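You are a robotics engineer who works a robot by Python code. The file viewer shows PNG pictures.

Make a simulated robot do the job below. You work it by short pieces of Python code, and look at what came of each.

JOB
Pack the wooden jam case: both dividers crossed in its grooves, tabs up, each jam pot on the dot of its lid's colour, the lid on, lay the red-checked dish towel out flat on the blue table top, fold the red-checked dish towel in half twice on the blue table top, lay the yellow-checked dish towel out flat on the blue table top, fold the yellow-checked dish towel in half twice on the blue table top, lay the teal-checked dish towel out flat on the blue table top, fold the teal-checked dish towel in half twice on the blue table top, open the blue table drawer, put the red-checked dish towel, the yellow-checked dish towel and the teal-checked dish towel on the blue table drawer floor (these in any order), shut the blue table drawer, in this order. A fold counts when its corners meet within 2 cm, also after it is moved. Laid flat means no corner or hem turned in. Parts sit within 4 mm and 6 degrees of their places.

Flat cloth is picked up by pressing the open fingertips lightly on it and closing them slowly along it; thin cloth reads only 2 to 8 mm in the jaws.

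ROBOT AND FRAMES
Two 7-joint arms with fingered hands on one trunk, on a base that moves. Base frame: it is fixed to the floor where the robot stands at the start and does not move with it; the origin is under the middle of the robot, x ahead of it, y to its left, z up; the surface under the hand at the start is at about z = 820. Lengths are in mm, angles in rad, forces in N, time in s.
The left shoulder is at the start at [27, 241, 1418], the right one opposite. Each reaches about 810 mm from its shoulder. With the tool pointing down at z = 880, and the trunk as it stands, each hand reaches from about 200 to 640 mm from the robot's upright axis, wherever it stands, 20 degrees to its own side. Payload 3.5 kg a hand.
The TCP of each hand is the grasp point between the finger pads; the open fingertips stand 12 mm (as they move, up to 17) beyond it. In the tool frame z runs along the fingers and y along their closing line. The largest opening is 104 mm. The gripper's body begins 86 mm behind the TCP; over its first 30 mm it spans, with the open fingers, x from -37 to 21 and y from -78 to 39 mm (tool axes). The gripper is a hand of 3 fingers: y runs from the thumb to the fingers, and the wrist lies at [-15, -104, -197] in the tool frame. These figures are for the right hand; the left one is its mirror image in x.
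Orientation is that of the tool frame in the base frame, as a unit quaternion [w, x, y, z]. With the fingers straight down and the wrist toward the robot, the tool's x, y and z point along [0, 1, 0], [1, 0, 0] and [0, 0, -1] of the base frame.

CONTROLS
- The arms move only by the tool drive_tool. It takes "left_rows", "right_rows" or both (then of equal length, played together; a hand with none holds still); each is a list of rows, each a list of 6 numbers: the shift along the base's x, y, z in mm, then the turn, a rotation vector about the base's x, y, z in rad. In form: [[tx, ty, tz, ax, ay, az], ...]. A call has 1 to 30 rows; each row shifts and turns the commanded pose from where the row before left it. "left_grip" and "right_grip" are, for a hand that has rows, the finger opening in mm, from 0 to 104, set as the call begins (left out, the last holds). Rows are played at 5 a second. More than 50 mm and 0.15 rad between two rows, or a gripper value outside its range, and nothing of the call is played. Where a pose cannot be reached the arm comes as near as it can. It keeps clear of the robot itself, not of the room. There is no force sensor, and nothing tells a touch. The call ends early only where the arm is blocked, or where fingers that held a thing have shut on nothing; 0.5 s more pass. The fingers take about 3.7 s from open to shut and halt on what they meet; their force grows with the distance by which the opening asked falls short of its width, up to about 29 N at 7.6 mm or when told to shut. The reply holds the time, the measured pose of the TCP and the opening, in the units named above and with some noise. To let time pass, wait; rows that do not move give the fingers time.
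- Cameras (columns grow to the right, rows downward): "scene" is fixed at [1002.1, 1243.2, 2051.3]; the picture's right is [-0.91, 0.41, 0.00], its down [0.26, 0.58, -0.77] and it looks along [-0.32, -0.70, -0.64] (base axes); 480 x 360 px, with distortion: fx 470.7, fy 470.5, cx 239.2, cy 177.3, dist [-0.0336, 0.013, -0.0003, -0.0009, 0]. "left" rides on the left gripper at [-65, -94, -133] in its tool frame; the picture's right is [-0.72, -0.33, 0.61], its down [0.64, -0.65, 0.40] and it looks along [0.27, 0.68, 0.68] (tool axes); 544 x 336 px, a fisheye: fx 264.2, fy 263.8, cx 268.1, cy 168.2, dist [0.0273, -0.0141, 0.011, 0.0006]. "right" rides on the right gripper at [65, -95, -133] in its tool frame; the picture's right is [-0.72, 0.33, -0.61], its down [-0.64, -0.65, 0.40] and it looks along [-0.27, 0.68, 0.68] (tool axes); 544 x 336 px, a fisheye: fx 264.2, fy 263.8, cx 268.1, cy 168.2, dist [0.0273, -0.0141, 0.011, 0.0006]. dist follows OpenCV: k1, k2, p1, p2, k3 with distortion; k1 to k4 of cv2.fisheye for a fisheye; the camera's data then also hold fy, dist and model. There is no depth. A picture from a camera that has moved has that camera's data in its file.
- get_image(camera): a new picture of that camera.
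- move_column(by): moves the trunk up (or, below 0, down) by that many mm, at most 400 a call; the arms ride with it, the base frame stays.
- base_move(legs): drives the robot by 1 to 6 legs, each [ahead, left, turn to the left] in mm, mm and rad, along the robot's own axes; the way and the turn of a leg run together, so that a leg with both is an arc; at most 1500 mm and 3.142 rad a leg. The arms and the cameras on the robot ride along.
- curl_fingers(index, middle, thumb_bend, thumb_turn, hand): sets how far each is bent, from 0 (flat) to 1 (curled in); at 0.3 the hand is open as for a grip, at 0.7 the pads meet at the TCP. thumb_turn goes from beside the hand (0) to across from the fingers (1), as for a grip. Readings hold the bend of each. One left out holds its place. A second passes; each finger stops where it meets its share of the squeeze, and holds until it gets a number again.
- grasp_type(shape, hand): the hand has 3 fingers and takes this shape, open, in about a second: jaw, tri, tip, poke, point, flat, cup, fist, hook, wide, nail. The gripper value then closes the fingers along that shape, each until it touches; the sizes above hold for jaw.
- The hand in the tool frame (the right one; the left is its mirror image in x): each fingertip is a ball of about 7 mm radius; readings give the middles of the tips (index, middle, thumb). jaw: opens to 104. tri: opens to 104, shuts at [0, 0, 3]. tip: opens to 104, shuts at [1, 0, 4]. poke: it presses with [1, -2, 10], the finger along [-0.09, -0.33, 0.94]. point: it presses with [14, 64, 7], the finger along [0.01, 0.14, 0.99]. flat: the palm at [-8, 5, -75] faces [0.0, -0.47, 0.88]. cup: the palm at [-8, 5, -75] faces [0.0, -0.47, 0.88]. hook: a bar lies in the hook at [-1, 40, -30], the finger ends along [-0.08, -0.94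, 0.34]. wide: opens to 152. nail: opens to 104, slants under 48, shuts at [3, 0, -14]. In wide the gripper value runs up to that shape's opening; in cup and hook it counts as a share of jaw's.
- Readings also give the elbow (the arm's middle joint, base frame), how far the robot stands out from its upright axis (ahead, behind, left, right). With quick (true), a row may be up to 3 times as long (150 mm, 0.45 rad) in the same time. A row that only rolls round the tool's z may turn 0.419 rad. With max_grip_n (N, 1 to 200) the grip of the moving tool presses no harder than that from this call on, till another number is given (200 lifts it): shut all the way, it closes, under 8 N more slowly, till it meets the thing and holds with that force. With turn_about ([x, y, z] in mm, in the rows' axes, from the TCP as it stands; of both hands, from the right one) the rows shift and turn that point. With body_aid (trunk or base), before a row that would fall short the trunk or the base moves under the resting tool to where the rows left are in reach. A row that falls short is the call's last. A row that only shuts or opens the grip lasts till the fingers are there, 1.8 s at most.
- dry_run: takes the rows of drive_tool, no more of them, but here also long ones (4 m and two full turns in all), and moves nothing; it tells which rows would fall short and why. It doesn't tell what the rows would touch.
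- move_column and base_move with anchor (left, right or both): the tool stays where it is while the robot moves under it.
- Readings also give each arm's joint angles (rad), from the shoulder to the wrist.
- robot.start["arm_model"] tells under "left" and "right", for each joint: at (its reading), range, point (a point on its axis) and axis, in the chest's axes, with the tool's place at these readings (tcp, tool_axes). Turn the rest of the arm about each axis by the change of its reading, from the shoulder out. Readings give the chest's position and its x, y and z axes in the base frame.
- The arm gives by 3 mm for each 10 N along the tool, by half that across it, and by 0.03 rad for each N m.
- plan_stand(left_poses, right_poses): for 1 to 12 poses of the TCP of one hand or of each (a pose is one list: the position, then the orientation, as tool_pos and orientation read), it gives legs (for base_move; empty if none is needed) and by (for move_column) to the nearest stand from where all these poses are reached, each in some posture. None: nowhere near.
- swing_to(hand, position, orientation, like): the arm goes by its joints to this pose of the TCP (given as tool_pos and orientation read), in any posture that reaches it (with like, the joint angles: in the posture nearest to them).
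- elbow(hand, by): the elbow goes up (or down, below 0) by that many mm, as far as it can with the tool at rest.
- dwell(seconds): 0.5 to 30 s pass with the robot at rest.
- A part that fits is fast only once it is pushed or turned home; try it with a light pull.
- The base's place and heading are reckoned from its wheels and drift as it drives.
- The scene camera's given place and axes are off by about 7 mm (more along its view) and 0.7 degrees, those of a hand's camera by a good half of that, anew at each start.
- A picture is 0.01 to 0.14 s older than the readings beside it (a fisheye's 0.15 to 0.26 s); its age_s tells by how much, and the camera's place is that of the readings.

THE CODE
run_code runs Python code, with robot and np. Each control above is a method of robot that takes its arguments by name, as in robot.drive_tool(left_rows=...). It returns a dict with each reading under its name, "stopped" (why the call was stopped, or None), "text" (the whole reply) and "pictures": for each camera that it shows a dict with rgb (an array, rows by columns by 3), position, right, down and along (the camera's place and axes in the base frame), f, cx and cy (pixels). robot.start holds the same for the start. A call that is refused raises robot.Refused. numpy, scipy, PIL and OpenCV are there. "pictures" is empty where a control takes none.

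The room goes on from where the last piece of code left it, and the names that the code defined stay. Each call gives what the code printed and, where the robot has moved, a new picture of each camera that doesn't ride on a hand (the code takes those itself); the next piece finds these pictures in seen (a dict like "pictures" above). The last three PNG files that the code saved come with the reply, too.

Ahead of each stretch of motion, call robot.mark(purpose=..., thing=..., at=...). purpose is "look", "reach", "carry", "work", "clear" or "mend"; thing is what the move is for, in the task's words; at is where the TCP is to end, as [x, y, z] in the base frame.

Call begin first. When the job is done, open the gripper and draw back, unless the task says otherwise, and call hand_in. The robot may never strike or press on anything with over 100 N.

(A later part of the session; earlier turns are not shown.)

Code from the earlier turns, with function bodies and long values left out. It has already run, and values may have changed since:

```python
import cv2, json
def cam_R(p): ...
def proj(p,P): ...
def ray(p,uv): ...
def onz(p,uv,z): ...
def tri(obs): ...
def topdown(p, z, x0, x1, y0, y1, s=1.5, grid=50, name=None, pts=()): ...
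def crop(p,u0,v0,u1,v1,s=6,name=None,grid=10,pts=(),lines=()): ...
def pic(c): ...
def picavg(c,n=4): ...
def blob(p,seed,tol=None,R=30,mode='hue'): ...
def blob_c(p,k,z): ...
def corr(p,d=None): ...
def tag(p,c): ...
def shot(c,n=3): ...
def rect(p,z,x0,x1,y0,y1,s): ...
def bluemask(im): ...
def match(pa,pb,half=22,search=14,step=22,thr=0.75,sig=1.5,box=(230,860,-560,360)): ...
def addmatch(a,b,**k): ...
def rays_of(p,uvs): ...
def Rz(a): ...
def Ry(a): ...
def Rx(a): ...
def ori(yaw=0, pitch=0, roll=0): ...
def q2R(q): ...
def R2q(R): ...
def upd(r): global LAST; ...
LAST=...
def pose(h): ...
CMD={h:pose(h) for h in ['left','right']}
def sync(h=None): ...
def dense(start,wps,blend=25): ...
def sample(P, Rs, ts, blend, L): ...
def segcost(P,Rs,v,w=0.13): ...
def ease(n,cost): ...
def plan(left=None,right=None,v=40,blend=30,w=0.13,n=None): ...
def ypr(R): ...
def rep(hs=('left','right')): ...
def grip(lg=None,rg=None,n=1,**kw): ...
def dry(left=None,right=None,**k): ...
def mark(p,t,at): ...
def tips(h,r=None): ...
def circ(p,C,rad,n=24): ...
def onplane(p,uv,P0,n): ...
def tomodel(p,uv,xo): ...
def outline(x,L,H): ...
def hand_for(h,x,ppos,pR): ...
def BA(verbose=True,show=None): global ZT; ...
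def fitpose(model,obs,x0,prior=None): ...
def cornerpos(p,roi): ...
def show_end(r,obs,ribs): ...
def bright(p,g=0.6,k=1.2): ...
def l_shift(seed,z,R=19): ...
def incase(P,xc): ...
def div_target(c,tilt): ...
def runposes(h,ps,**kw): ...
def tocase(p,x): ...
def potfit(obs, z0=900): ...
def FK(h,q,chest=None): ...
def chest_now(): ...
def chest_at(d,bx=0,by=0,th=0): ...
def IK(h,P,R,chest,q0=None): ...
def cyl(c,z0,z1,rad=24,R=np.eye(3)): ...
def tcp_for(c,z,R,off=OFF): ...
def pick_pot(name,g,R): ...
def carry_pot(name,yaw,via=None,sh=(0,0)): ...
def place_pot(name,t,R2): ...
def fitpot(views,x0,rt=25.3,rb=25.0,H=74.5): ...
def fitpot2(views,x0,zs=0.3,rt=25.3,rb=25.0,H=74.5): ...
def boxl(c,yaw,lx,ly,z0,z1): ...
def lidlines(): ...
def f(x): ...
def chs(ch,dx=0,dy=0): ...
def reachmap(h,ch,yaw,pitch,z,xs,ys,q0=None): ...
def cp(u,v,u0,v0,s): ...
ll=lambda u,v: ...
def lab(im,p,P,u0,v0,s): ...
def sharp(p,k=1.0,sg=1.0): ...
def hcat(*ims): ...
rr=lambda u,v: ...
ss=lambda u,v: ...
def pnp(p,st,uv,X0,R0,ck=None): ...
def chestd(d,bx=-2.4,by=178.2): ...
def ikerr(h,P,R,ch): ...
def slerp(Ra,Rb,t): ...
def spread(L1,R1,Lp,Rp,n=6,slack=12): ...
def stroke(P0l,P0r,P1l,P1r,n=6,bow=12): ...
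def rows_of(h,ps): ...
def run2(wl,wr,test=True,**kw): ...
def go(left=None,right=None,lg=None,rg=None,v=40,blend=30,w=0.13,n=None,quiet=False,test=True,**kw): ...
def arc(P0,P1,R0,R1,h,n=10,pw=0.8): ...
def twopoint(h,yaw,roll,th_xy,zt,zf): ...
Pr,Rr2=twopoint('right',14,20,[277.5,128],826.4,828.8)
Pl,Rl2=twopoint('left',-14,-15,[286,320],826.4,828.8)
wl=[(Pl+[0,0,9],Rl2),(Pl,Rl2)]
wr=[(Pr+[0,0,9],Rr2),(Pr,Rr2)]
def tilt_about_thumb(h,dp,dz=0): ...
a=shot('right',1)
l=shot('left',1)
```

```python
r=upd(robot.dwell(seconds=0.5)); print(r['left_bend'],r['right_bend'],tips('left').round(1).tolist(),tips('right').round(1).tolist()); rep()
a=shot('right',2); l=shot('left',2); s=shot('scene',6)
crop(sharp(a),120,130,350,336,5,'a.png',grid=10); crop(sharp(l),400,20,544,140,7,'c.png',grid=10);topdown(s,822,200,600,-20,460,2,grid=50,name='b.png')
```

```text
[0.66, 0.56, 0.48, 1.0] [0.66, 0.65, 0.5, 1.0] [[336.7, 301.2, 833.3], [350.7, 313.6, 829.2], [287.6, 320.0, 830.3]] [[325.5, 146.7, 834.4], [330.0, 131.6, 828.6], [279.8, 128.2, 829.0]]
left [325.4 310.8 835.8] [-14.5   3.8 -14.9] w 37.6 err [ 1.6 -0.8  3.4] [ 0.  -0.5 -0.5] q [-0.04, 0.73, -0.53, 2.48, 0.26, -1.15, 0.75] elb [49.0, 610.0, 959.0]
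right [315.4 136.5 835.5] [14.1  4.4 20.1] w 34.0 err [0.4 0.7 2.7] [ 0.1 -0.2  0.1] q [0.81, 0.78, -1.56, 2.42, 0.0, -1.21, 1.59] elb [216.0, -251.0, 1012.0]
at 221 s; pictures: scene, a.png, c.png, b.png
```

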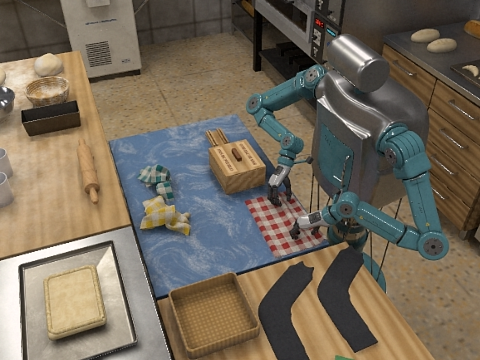

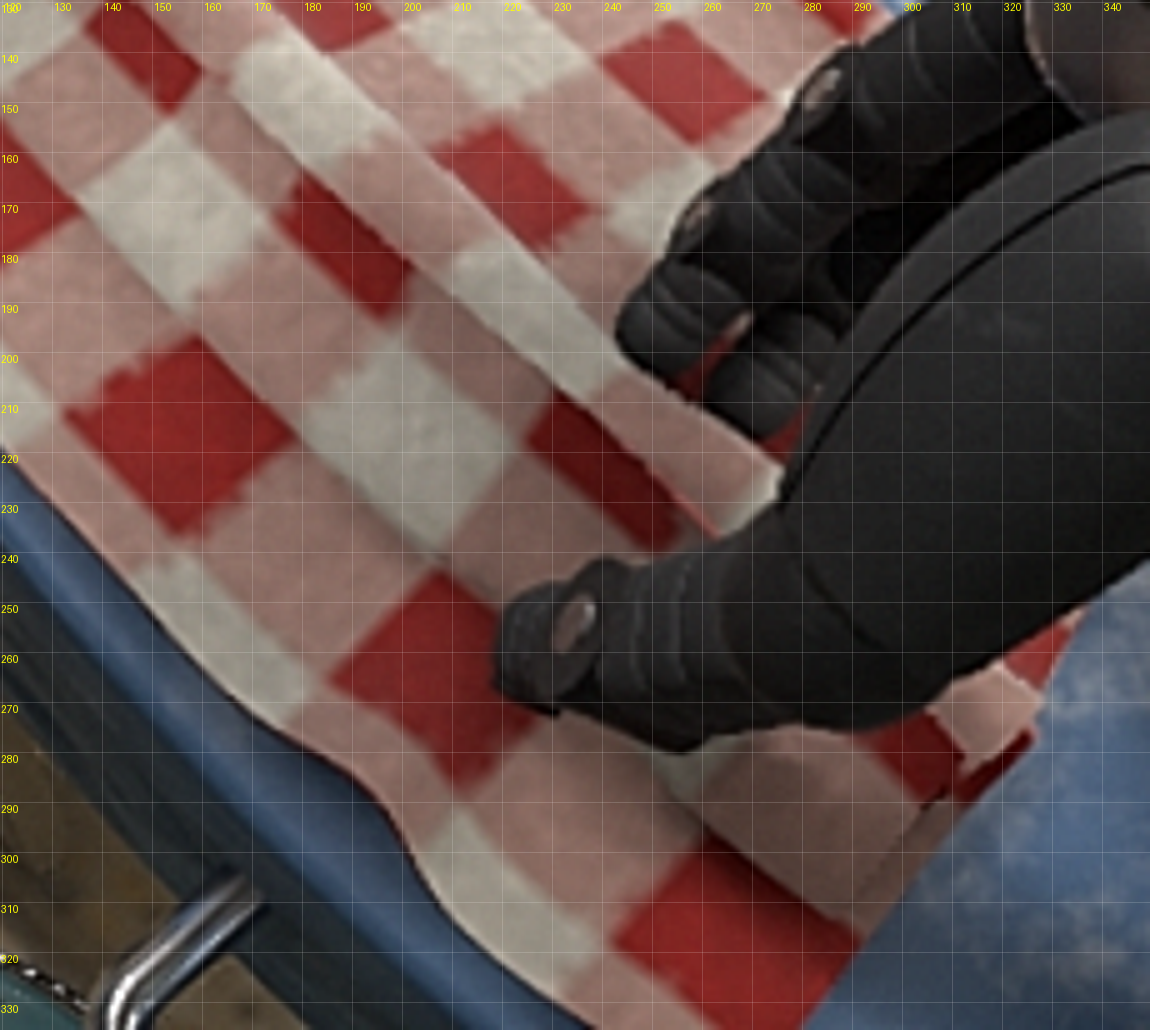

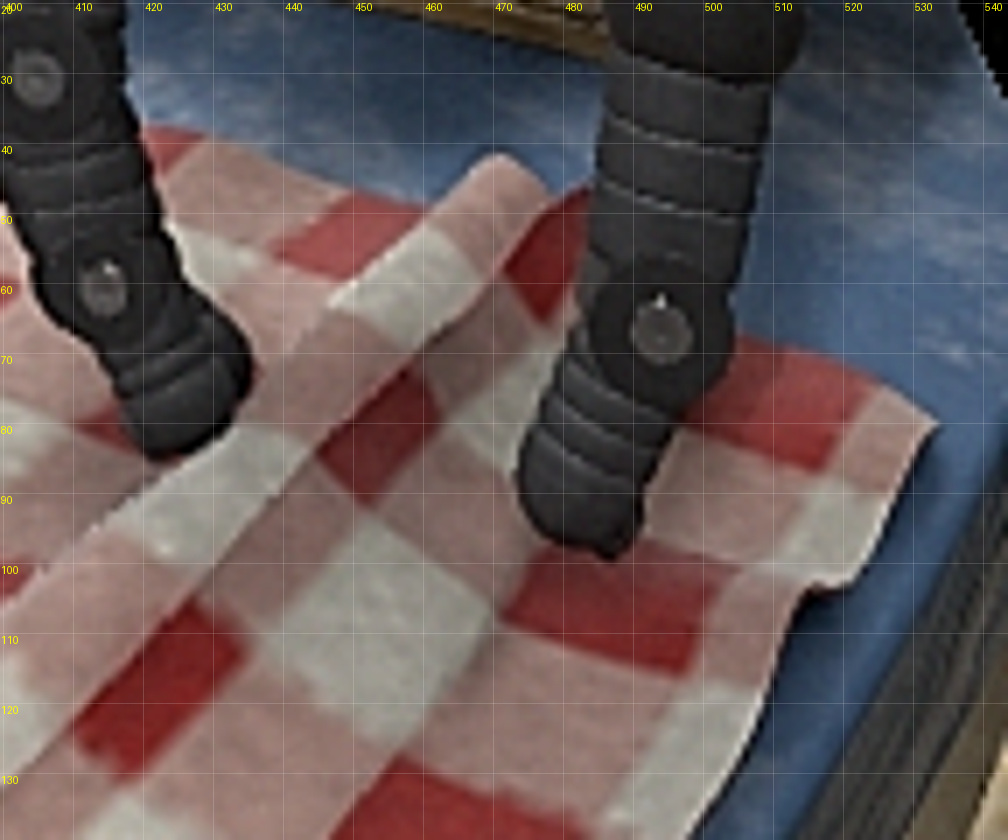

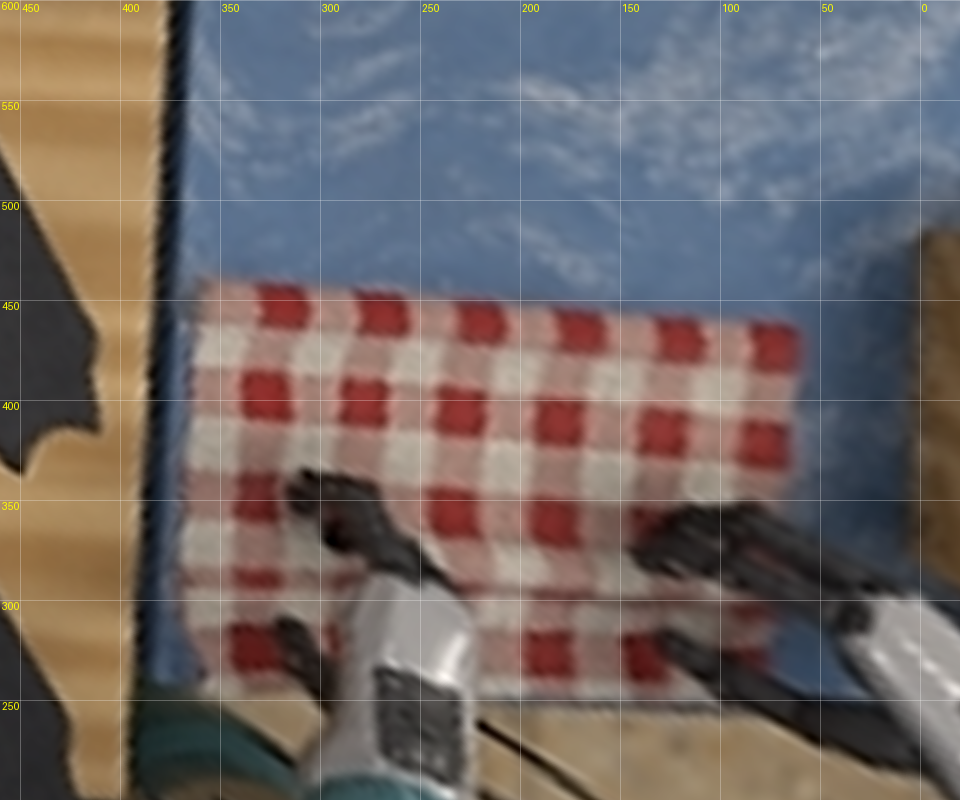

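```python
run2([tilt_about_thumb('left',0.8,0.3)],[tilt_about_thumb('right',0.5,0.3)],max_grip_n=26)
for h in ('left','right'):
    r=upd(robot.curl_fingers(index=0.76,middle=0.76,hand=h))
r=upd(robot.dwell(seconds=0.7)); print(r['t'],r['left_bend'],r['right_bend'],tips('left').round(1).tolist(),tips('right').round(1).tolist())
a=shot('right',1); l=shot('left',1)
crop(a,0,0,400,336,2,'a.png',grid=0); crop(l,180,0,544,336,2,'c.png',grid=0)
```

```text
t 221.5 None
left [325.3 311.3 835.8] [-14.2   4.2 -14.8] w 37.6 err [ 1.6 -0.3  2.6] [ 0.2 -0.2 -0.2] q [-0.05, 0.72, -0.52, 2.48, 0.25, -1.15, 0.75] elb [46.0, 609.0, 959.0]
right [315.4 135.8 835.7] [14.1  5.  20.3] w 34.0 err [ 0.4 -0.   2.3] [ 0.3 -0.2  0.1] q [0.81, 0.78, -1.57, 2.43, -0.02, -1.2, 1.59] elb [214.0, -253.0, 1012.0]
224.5 [0.76, 0.76, 0.55, 0.99] [0.76, 0.76, 0.55, 0.99] [[318.3, 310.2, 841.0], [323.8, 324.7, 838.6], [287.0, 320.2, 829.5]] [[308.3, 136.3, 841.9], [313.5, 123.0, 837.5], [279.7, 129.7, 828.6]]
at 225 s; pictures: scene, a.png, c.png
```

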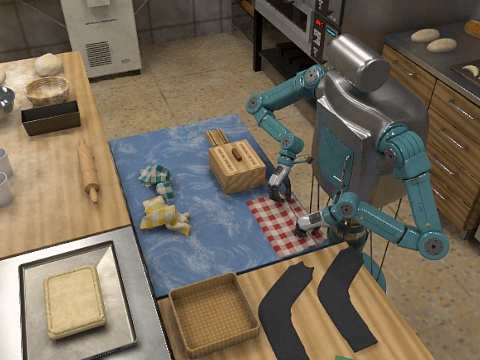

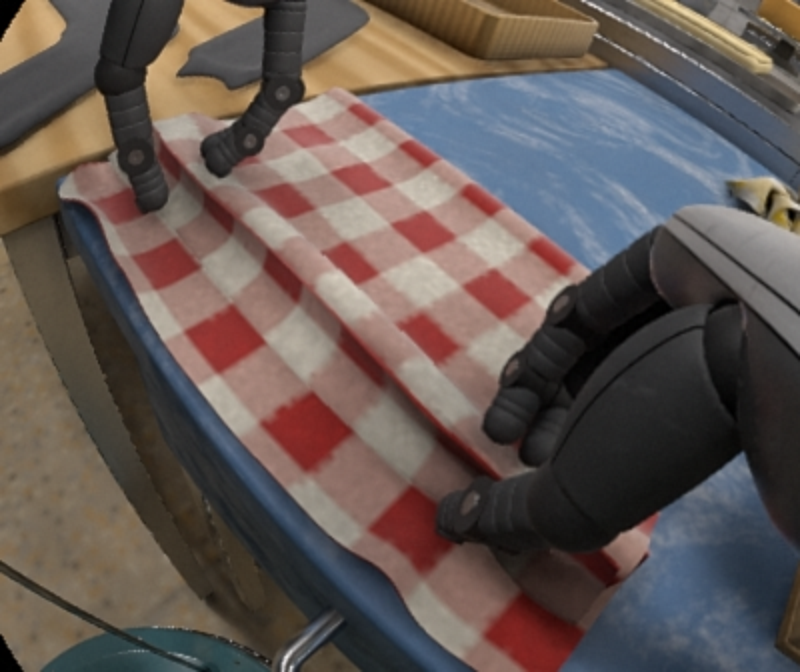

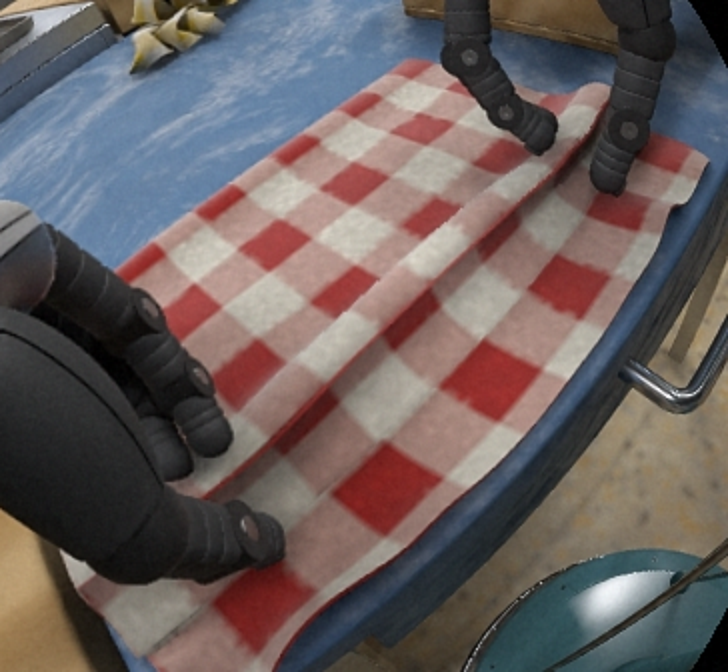

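```python
for h in ('left','right'):
    r=upd(robot.curl_fingers(index=0.42,middle=0.42,hand=h))
r=upd(robot.dwell(seconds=1.5)); print(r['t'],r['left_bend'],r['right_bend'],tips('left').round(1).tolist(),tips('right').round(1).tolist())
a=shot('right',1); l=shot('left',1); s=shot('scene',4)
crop(a,0,0,400,336,2,'a.png',grid=0); crop(l,180,0,544,336,2,'c.png',grid=0);topdown(s,822,200,600,-20,460,2,grid=50,name='b.png')
```

```text
228.7 [0.42, 0.42, 0.47, 0.99] [0.42, 0.42, 0.46, 0.99] [[364.8, 294.7, 834.9], [369.9, 310.4, 830.9], [286.7, 320.1, 829.7]] [[356.0, 152.7, 837.8], [360.0, 137.3, 831.6], [279.1, 129.6, 829.4]]
at 229 s; pictures: scene, a.png, c.png, b.png
```

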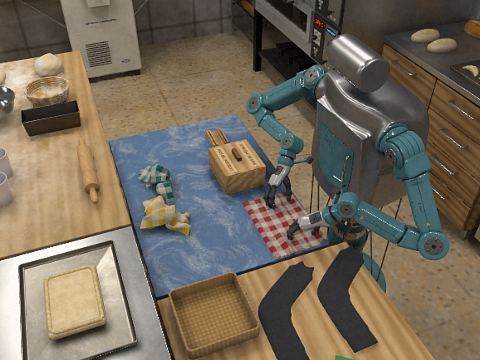

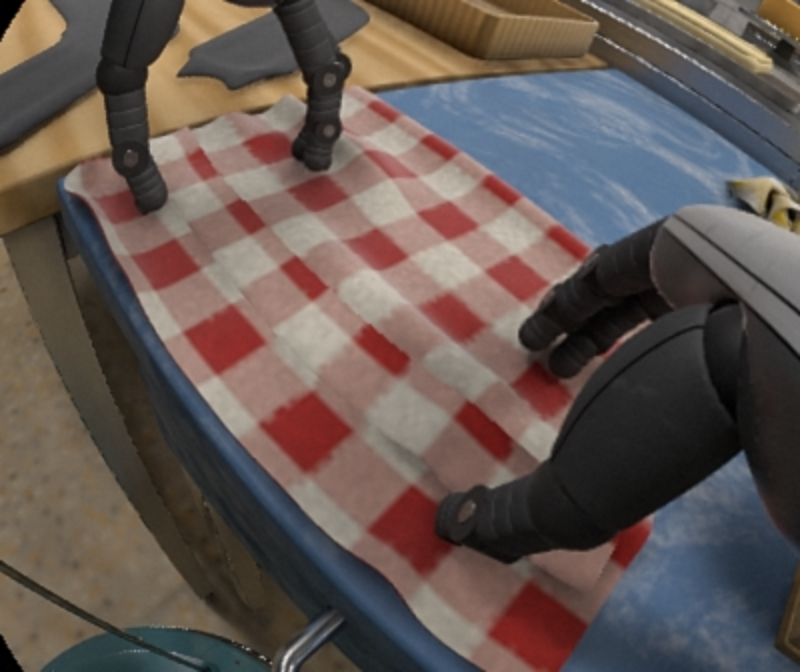

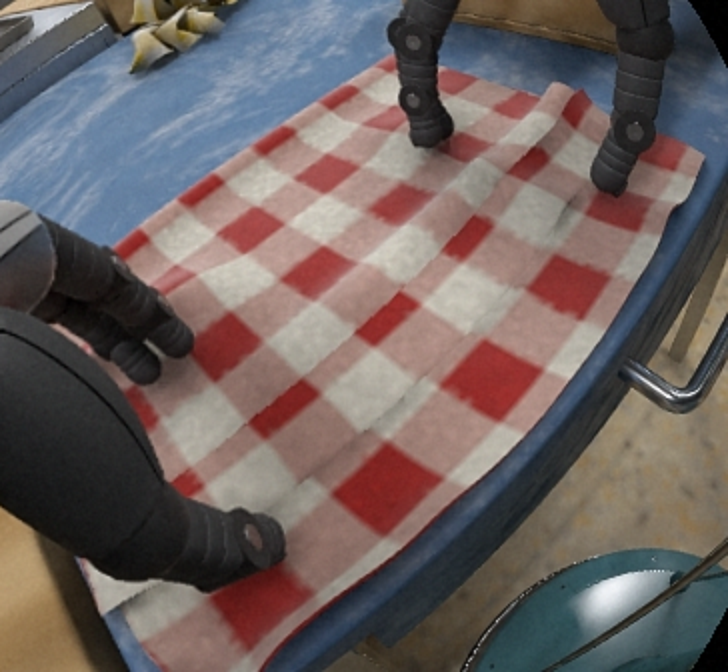

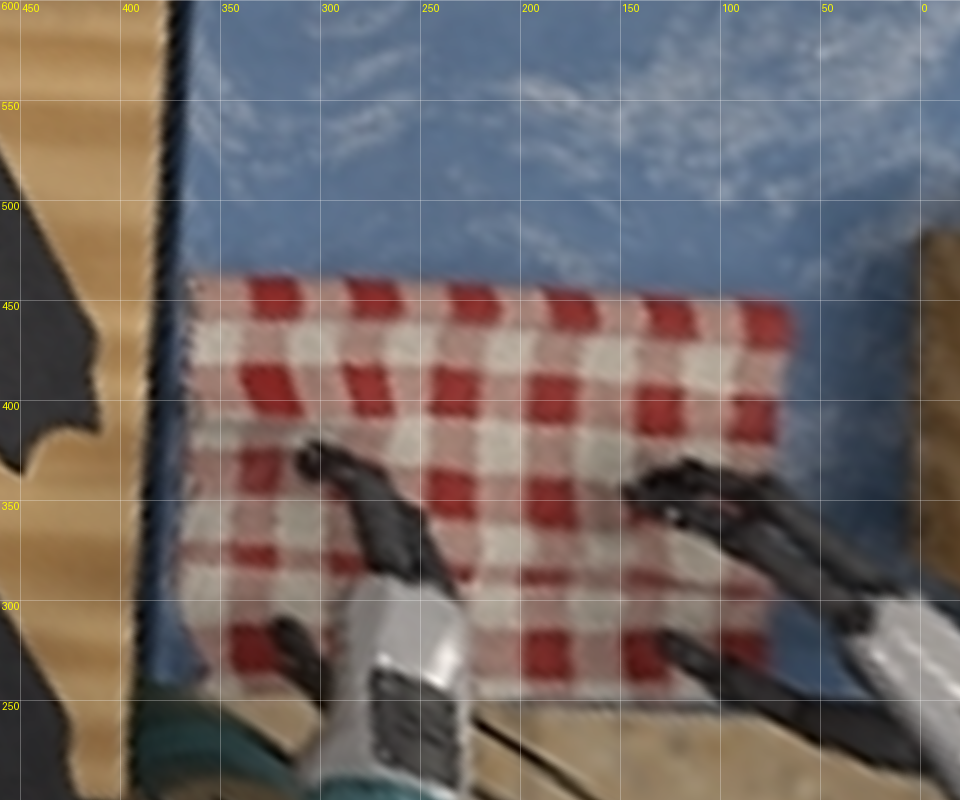

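```python
a=shot('right',4); l=shot('left',4)
crop(sharp(bright(a,.8,1.1)),160,150,345,330,6,'a.png',grid=10); crop(sharp(bright(l,.8,1.1)),395,25,510,135,9,'c.png',grid=10)
```

```text
at 229 s; pictures: a.png, c.png
```

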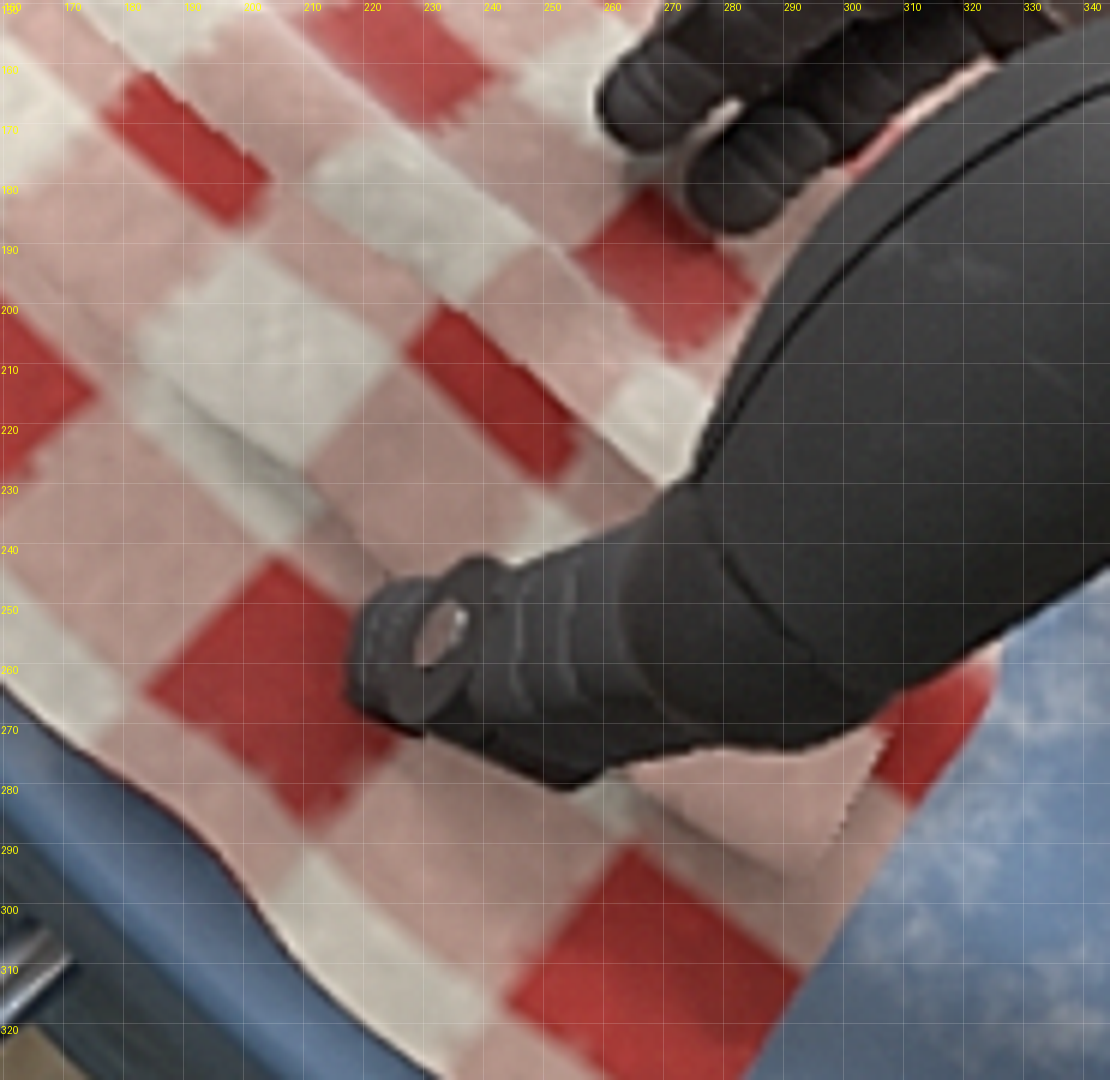

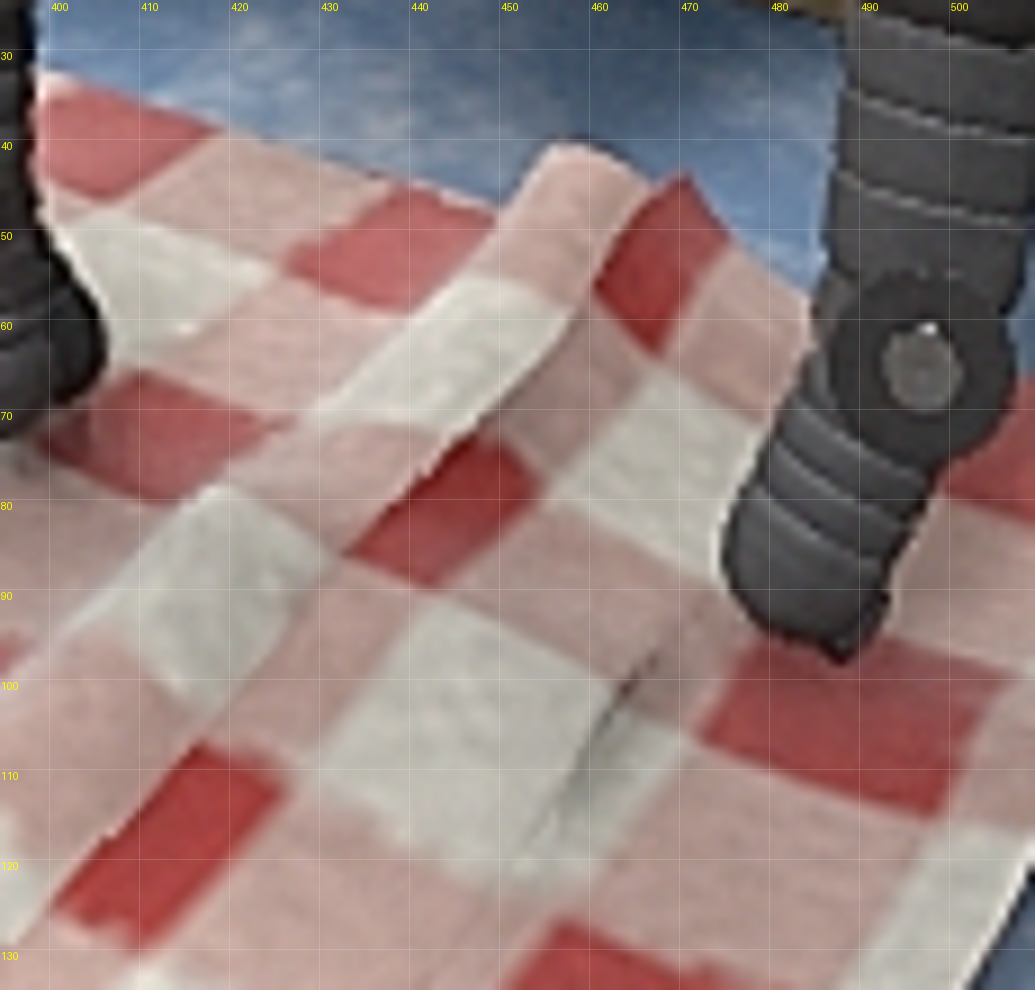

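```python
r=upd(robot.curl_fingers(index=0.48,middle=0.48,hand='left'))
(pl,Rl_),(pr,Rr_)=CMD['left'],CMD['right']
run2([(pl+[0,0,7],Rl_),(pl+[0,0,16],Rl_)],[(pr+[0,0,7],Rr_),(pr+[0,0,16],Rr_)])
for h in ('left','right'):
    r=upd(robot.curl_fingers(index=0.45,middle=0.635,hand=h))
r=upd(robot.dwell(seconds=0.5)); print(r['t'],r['left_bend'],r['right_bend'],tips('left').round(1).tolist(),tips('right').round(1).tolist())
a=shot('right',2); l=shot('left',2)
hcat(topdown(l,825,240,400,230,390,3.4,grid=20,pts=tips('left')),topdown(a,827,240,400,60,220,3.4,grid=20,pts=tips('right'))).save('b.png')
```

```text
NOT RUN left hand would fall short: row 2 (row 2: joint 4 at its end (1 is at the shoulder); short by 4.0 mm and 0.0 rad; the last pose is in reach with the trunk moved by 50.0 mm; with body_aid the robot looks for a place from which the rows are in reach)
left fingertips at the last pose, as now bent (base frame): [[358.0, 297.0, 850.0], [362.0, 312.0, 845.0], [286.0, 320.0, 844.0]]
right fingertips at the last pose, as now bent (base frame): [[356.0, 154.0, 852.0], [359.0, 138.0, 846.0], [279.0, 129.0, 843.0]]
232.0 [0.45, 0.62, 0.46, 0.99] [0.45, 0.62, 0.46, 0.99] [[361.1, 296.5, 834.2], [343.9, 317.6, 829.6], [287.1, 320.6, 830.3]] [[351.4, 152.8, 837.3], [334.4, 131.6, 829.9], [279.0, 128.7, 829.6]]
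at 232 s; pictures: scene, b.png
```

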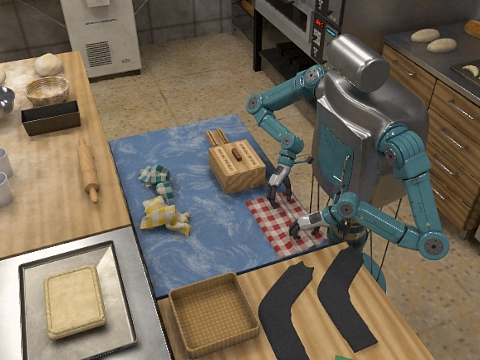

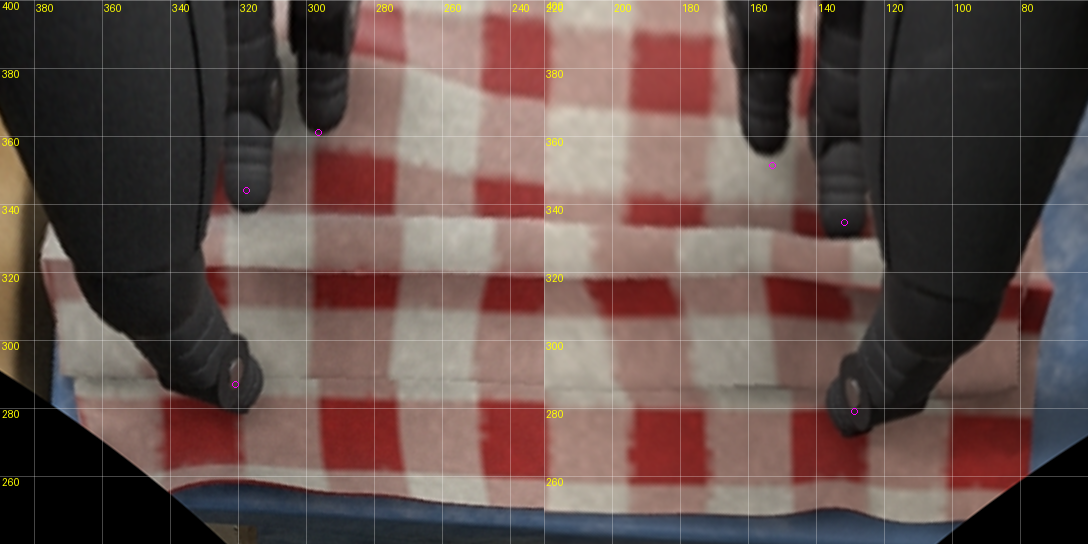

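```python
_run2=run2
def run2(wl,wr,**kw):
    r=_run2(wl,wr,**kw)
    if r is None: raise RuntimeError('not run')
    if r['stopped'] or 'out of reach' in r['text']:
        print([x for x in r['text'].split('\n') if 'reach' in x]); sync(); raise RuntimeError('ended early')
    return r
mark('mend','red-checked dish towel',[310,135,835])
r=upd(robot.curl_fingers(middle=0.42,hand='left')); r=upd(robot.curl_fingers(middle=0.39,hand='right')); r=upd(robot.dwell(seconds=1.0))
print(r['left_bend'],r['right_bend'])
r=upd(robot.move_column(by=60)); print(r['stopped'],r['t'],r['chest position']); sync(); rep()
a=shot('right',2); l=shot('left',2); s=shot('scene',4)
hcat(topdown(l,825,230,480,215,390,3.1,grid=20,pts=tips('left')),topdown(a,825,230,480,50,225,3.1,grid=20,pts=tips('right'))).save('b.png')
```

```text
[0.45, 0.42, 0.47, 0.99] [0.45, 0.39, 0.45, 0.99]
None 236.5 [32.0, 179.8, 1256.9]
left [325.1 311.9 892.9] [-14.1   3.8 -15. ] w 64.0 err [0. 0. 0.] [0. 0. 0.] q [-0.09, 0.64, -0.45, 2.44, 0.3, -1.18, 0.64] elb [29.0, 589.0, 1005.0]
right [315.6 136.1 892.8] [14.1  4.8 20.2] w 62.2 err [0. 0. 0.] [0. 0. 0.] q [0.21, 0.63, -0.94, 2.38, 0.08, -1.19, 1.05] elb [102.0, -219.0, 1001.0]
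at 237 s; pictures: scene, b.png
```

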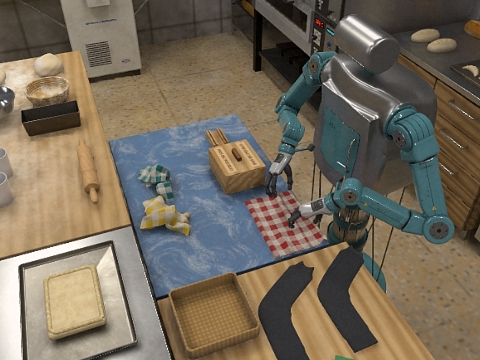

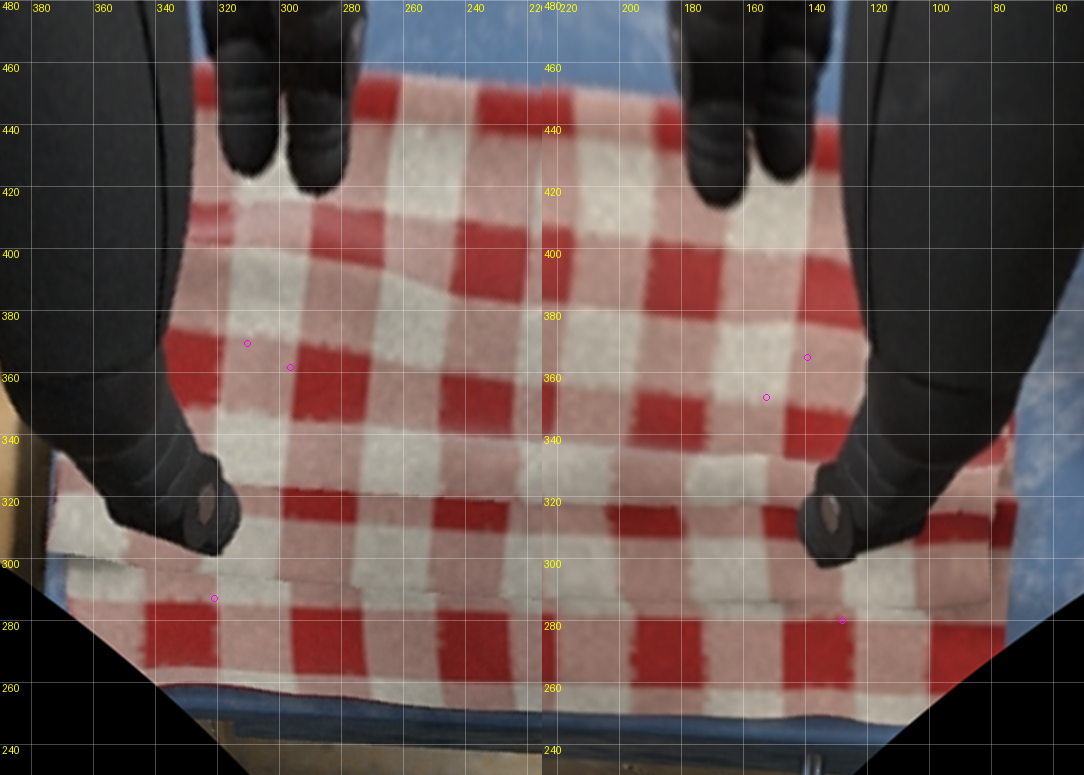

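```python
a=shot('right',4); l=shot('left',4)
def stereo(pa,pb,x0,x1,y0,y1,zs=np.arange(816,852,1.0),s=1.0,win=9):
    def g(p,z):
        I,ok=rect(p,z,x0,x1,y0,y1,s); I=I.astype(np.float32); f=I[...,1]/(I[...,0]+8); return f,ok
    C=[]
    for z in zs:
        A,oa=g(pa,z);B,ob=g(pb,z); k=(win,win)
        mA,mB=cv2.blur(A,k),cv2.blur(B,k); d=np.abs((A-B)-cv2.blur(A-B,(61,61)))
        C.append(cv2.GaussianBlur(d,(0,0),win/2.5)+(~(oa&ob))*1.0)
    C=np.array(C); return zs[C.argmin(0)],C.min(0)
crop(sharp(bright(a,.8,1.1)),60,110,300,336,5,'a.png',grid=10); crop(sharp(bright(l,.8,1.1)),290,60,490,290,5,'c.png',grid=10)
```

```text
at 237 s; pictures: a.png, c.png
```

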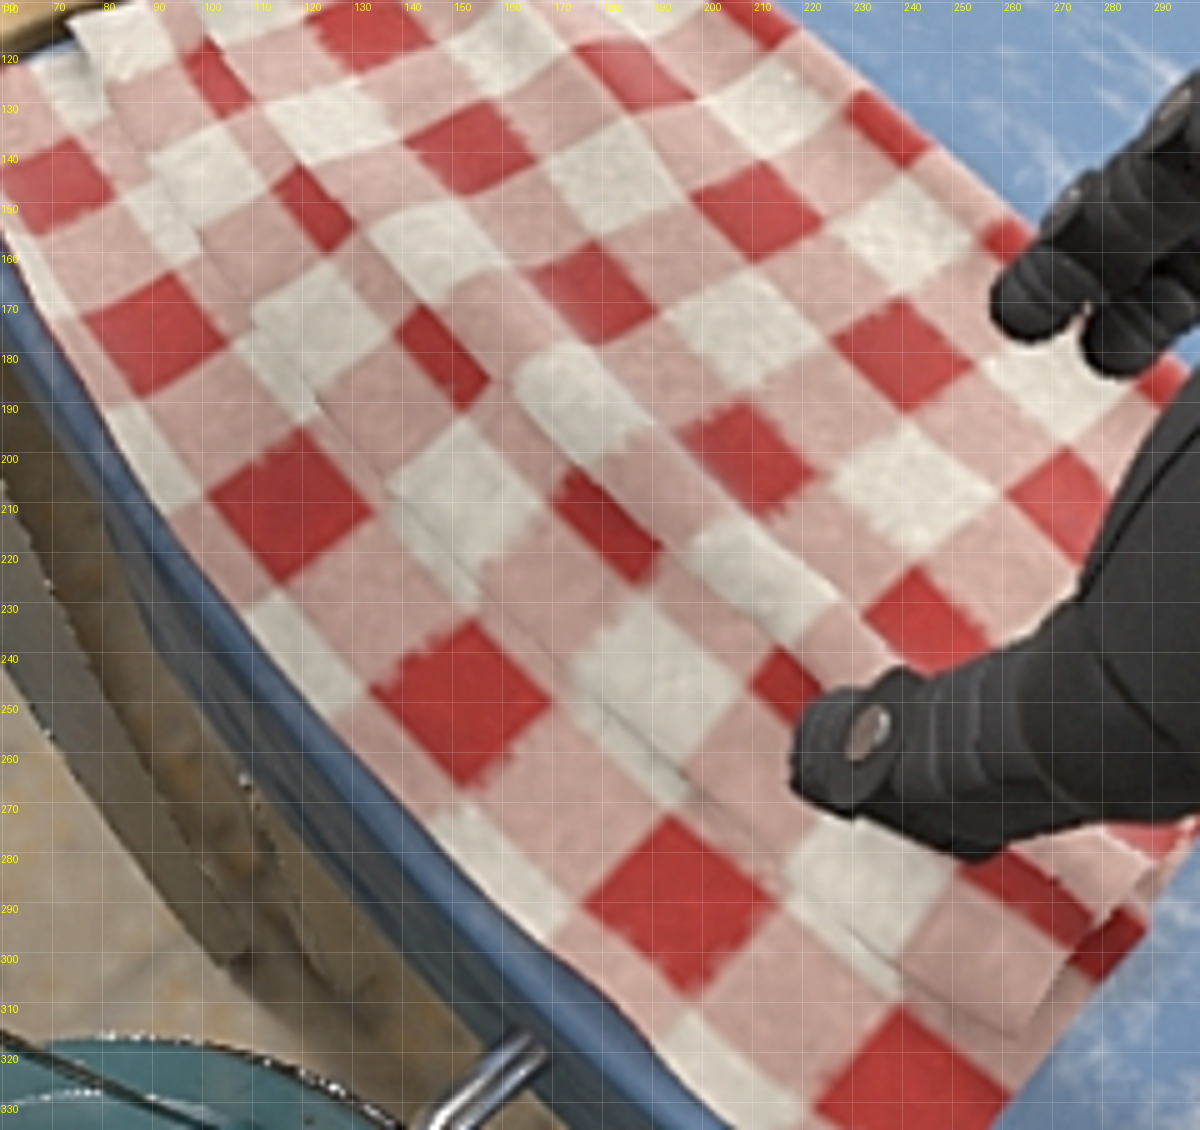

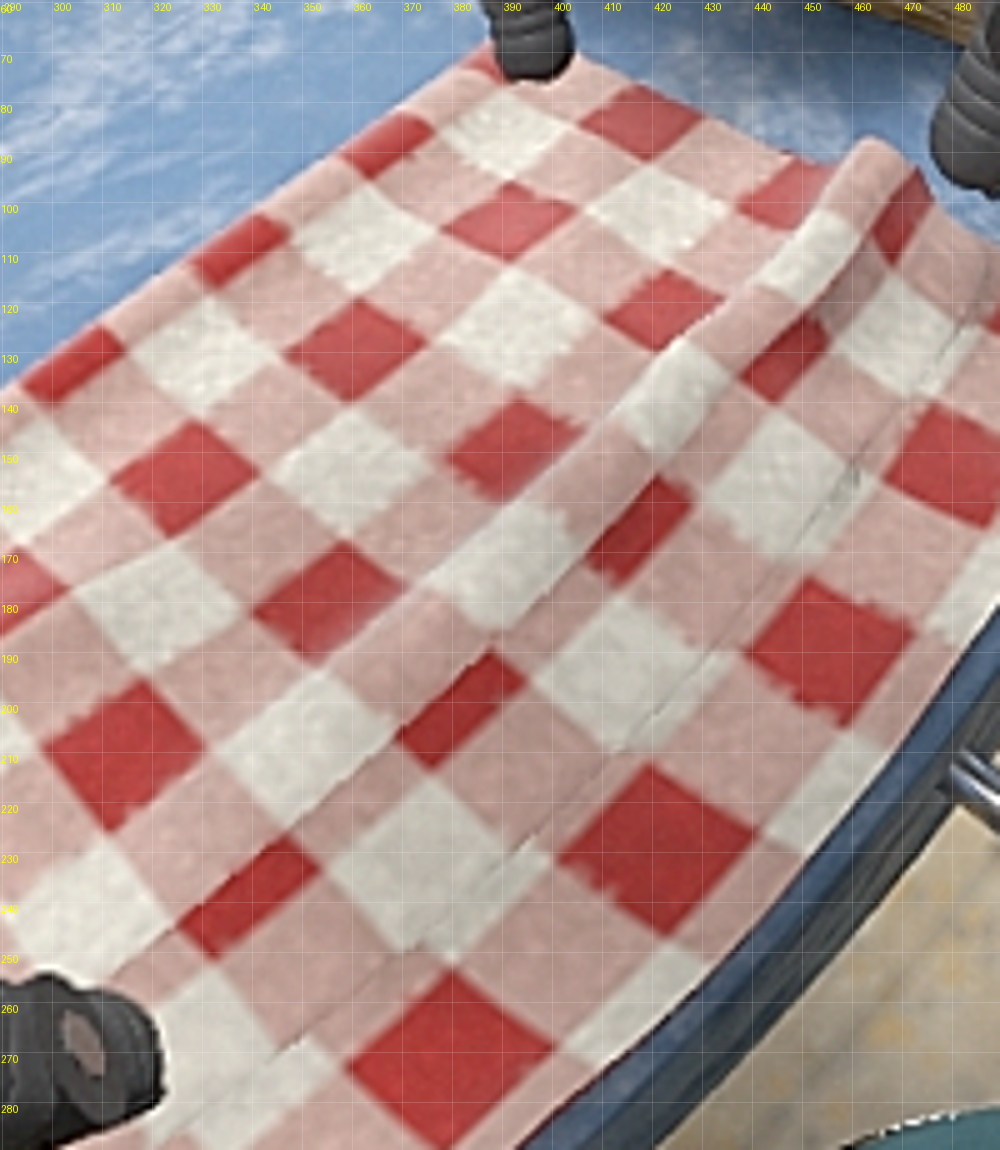

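```python
for k,(ua,ul) in {'hem y80':((278,293),(473,92.5)),'hem y105':((256,276),(464.5,102)),'hem y152':((215,238.7),(437,135)),'hem y177':((192.5,218.5),(421.5,154.5)),'hem y201':((173,202.5),(406.5,170)),
 'hem y225':((157.5,185),(388.3,189)),'hem y250':((143.5,170.5),(368.3,206)),'hem y275':((130.3,154),(347,226.5)),'hem y299':((119.5,142.5),(324.5,244.5)),
 'crease y152':((196.5,264),(461,156)),'crease y225':((136.5,210),(419,203)),'crease y299':((93,146),(345,270)),'apex y150':((226.5,230),(425.5,127.5)),'top y150':((242.5,222.5),(410.5,123.3))}.items(): print(k,tri([(a,ua),(l,ul)]))
```

```text
hem y80 (array([306.2,  83.8, 839.7]), [[0.4, -0.5], [0.3, 0.3]])
hem y105 (array([305.6, 106.6, 842.4]), [[0.9, -1.0], [0.8, 0.8]])
hem y152 (array([312.9, 152.9, 832.1]), [[0.1, -0.2], [0.1, 0.1]])
hem y177 (array([313.6, 180. , 830.4]), [[-0.3, 0.3], [-0.3, -0.3]])
hem y201 (array([313.1, 203.1, 831.3]), [[0.5, -0.5], [0.5, 0.6]])
hem y225 (array([315.3, 227.3, 829.9]), [[-0.1, 0.1], [-0.1, -0.1]])
hem y250 (array([317.6, 250.2, 828.5]), [[0.5, -0.5], [0.5, 0.6]])
hem y275 (array([319.1, 275.3, 828.6]), [[-0.3, 0.2], [-0.3, -0.3]])
hem y299 (array([322.2, 298.9, 825.2]), [[0.2, -0.2], [0.2, 0.3]])
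crease y152 (array([287. , 150.9, 819.3]), [[-1.4, 1.4], [-1.2, -1.3]])
crease y225 (array([285.3, 220.7, 826.8]), [[1.1, -1.0], [1.1, 1.2]])
crease y299 (array([290.4, 302.1, 835.8]), [[-0.6, 0.4], [-0.6, -0.7]])
apex y150 (array([327.3, 151. , 832.3]), [[0.3, -0.4], [0.3, 0.3]])
top y150 (array([350.1, 146.4, 822.9]), [[-0.2, 0.2], [-0.2, -0.2]])
at 237 s; pictures: none, as the robot has not moved
```

```python
for h in ('left','right'):
    r=upd(robot.curl_fingers(index=0.45,middle=0.63,hand=h))
r=upd(robot.dwell(seconds=0.7)); print(r['left_bend'],r['right_bend'],r['left_fingertips'],r['right_fingertips'])
def twopoint(h,yaw,roll,f_xy,zt,zf):
    from scipy.optimize import brentq
    F=np.array(LAST[h+'_fingertips'])
    f=lambda p:(ori(yaw,p,roll)@(F[1]-F[2]))[2]-(zf-zt)
    p=brentq(f,-30,30); R=ori(yaw,p,roll); P=np.r_[f_xy,zf]-R@F[1]
    print(h,'pitch',round(p,1),(P+F@R.T).round(1).tolist()); return P,R
Pr,Rr2=twopoint('right',14,18,[326,145],828.3,828.4)
Pl,Rl2=twopoint('left',-14,-15,[335.5,308],828.3,828.4)
go(left=[(Pl+[0,0,25],Rl2),(Pl,Rl2)],right=[(Pr+[0,0,25],Rr2),(Pr,Rr2)],v=16,blend=8)
print(tips('left').round(1).tolist(),tips('right').round(1).tolist())
a=shot('right',2); l=shot('left',2)
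crop(sharp(bright(a,.8,1.1)),40,50,330,336,4,'a.png',grid=0); crop(sharp(bright(l,.8,1.1)),240,20,530,306,4,'c.png',grid=0)
```

```text
[0.45, 0.63, 0.46, 0.99] [0.45, 0.63, 0.46, 1.0] [[-5.3, 38.8, 4.8], [10.7, 15.9, 4.5], [-0.4, -40.2, 2.7]] [[6.2, 39.1, 4.2], [-10.9, 16.2, 4.4], [-0.4, -37.1, 3.7]]
right pitch 4.3 [[343.8, 166.1, 835.6], [326.0, 145.0, 828.4], [271.8, 141.6, 828.3]]
left pitch 4.8 [[353.6, 287.5, 834.2], [335.5, 308.0, 828.4], [278.4, 311.7, 828.3]]
t 241.0 rows 6 stopped None
left [316.9 302.7 835.8] [-14.    4.7 -15.1] w 64.3 err [-0.4 -0.4  1.6] [-0.   0.1  0. ] q [-0.18, 0.59, -0.51, 2.28, 0.19, -0.96, 0.61] elb [4.0, 577.0, 1000.0]
right [306.7 149.7 835.8] [13.8  4.5 18. ] w 62.2 err [-0.9  0.   1.1] [ 0.1 -0.2 -0.2] q [0.14, 0.56, -1.0, 2.22, -0.08, -1.08, 1.05] elb [82.0, -200.0, 988.0]
[[353.1, 287.1, 835.8], [335.1, 307.6, 830.0], [278.0, 311.3, 830.0]] [[343.0, 166.0, 836.8], [325.1, 144.9, 829.5], [270.9, 141.7, 829.3]]
at 241 s; pictures: scene, a.png, c.png
```

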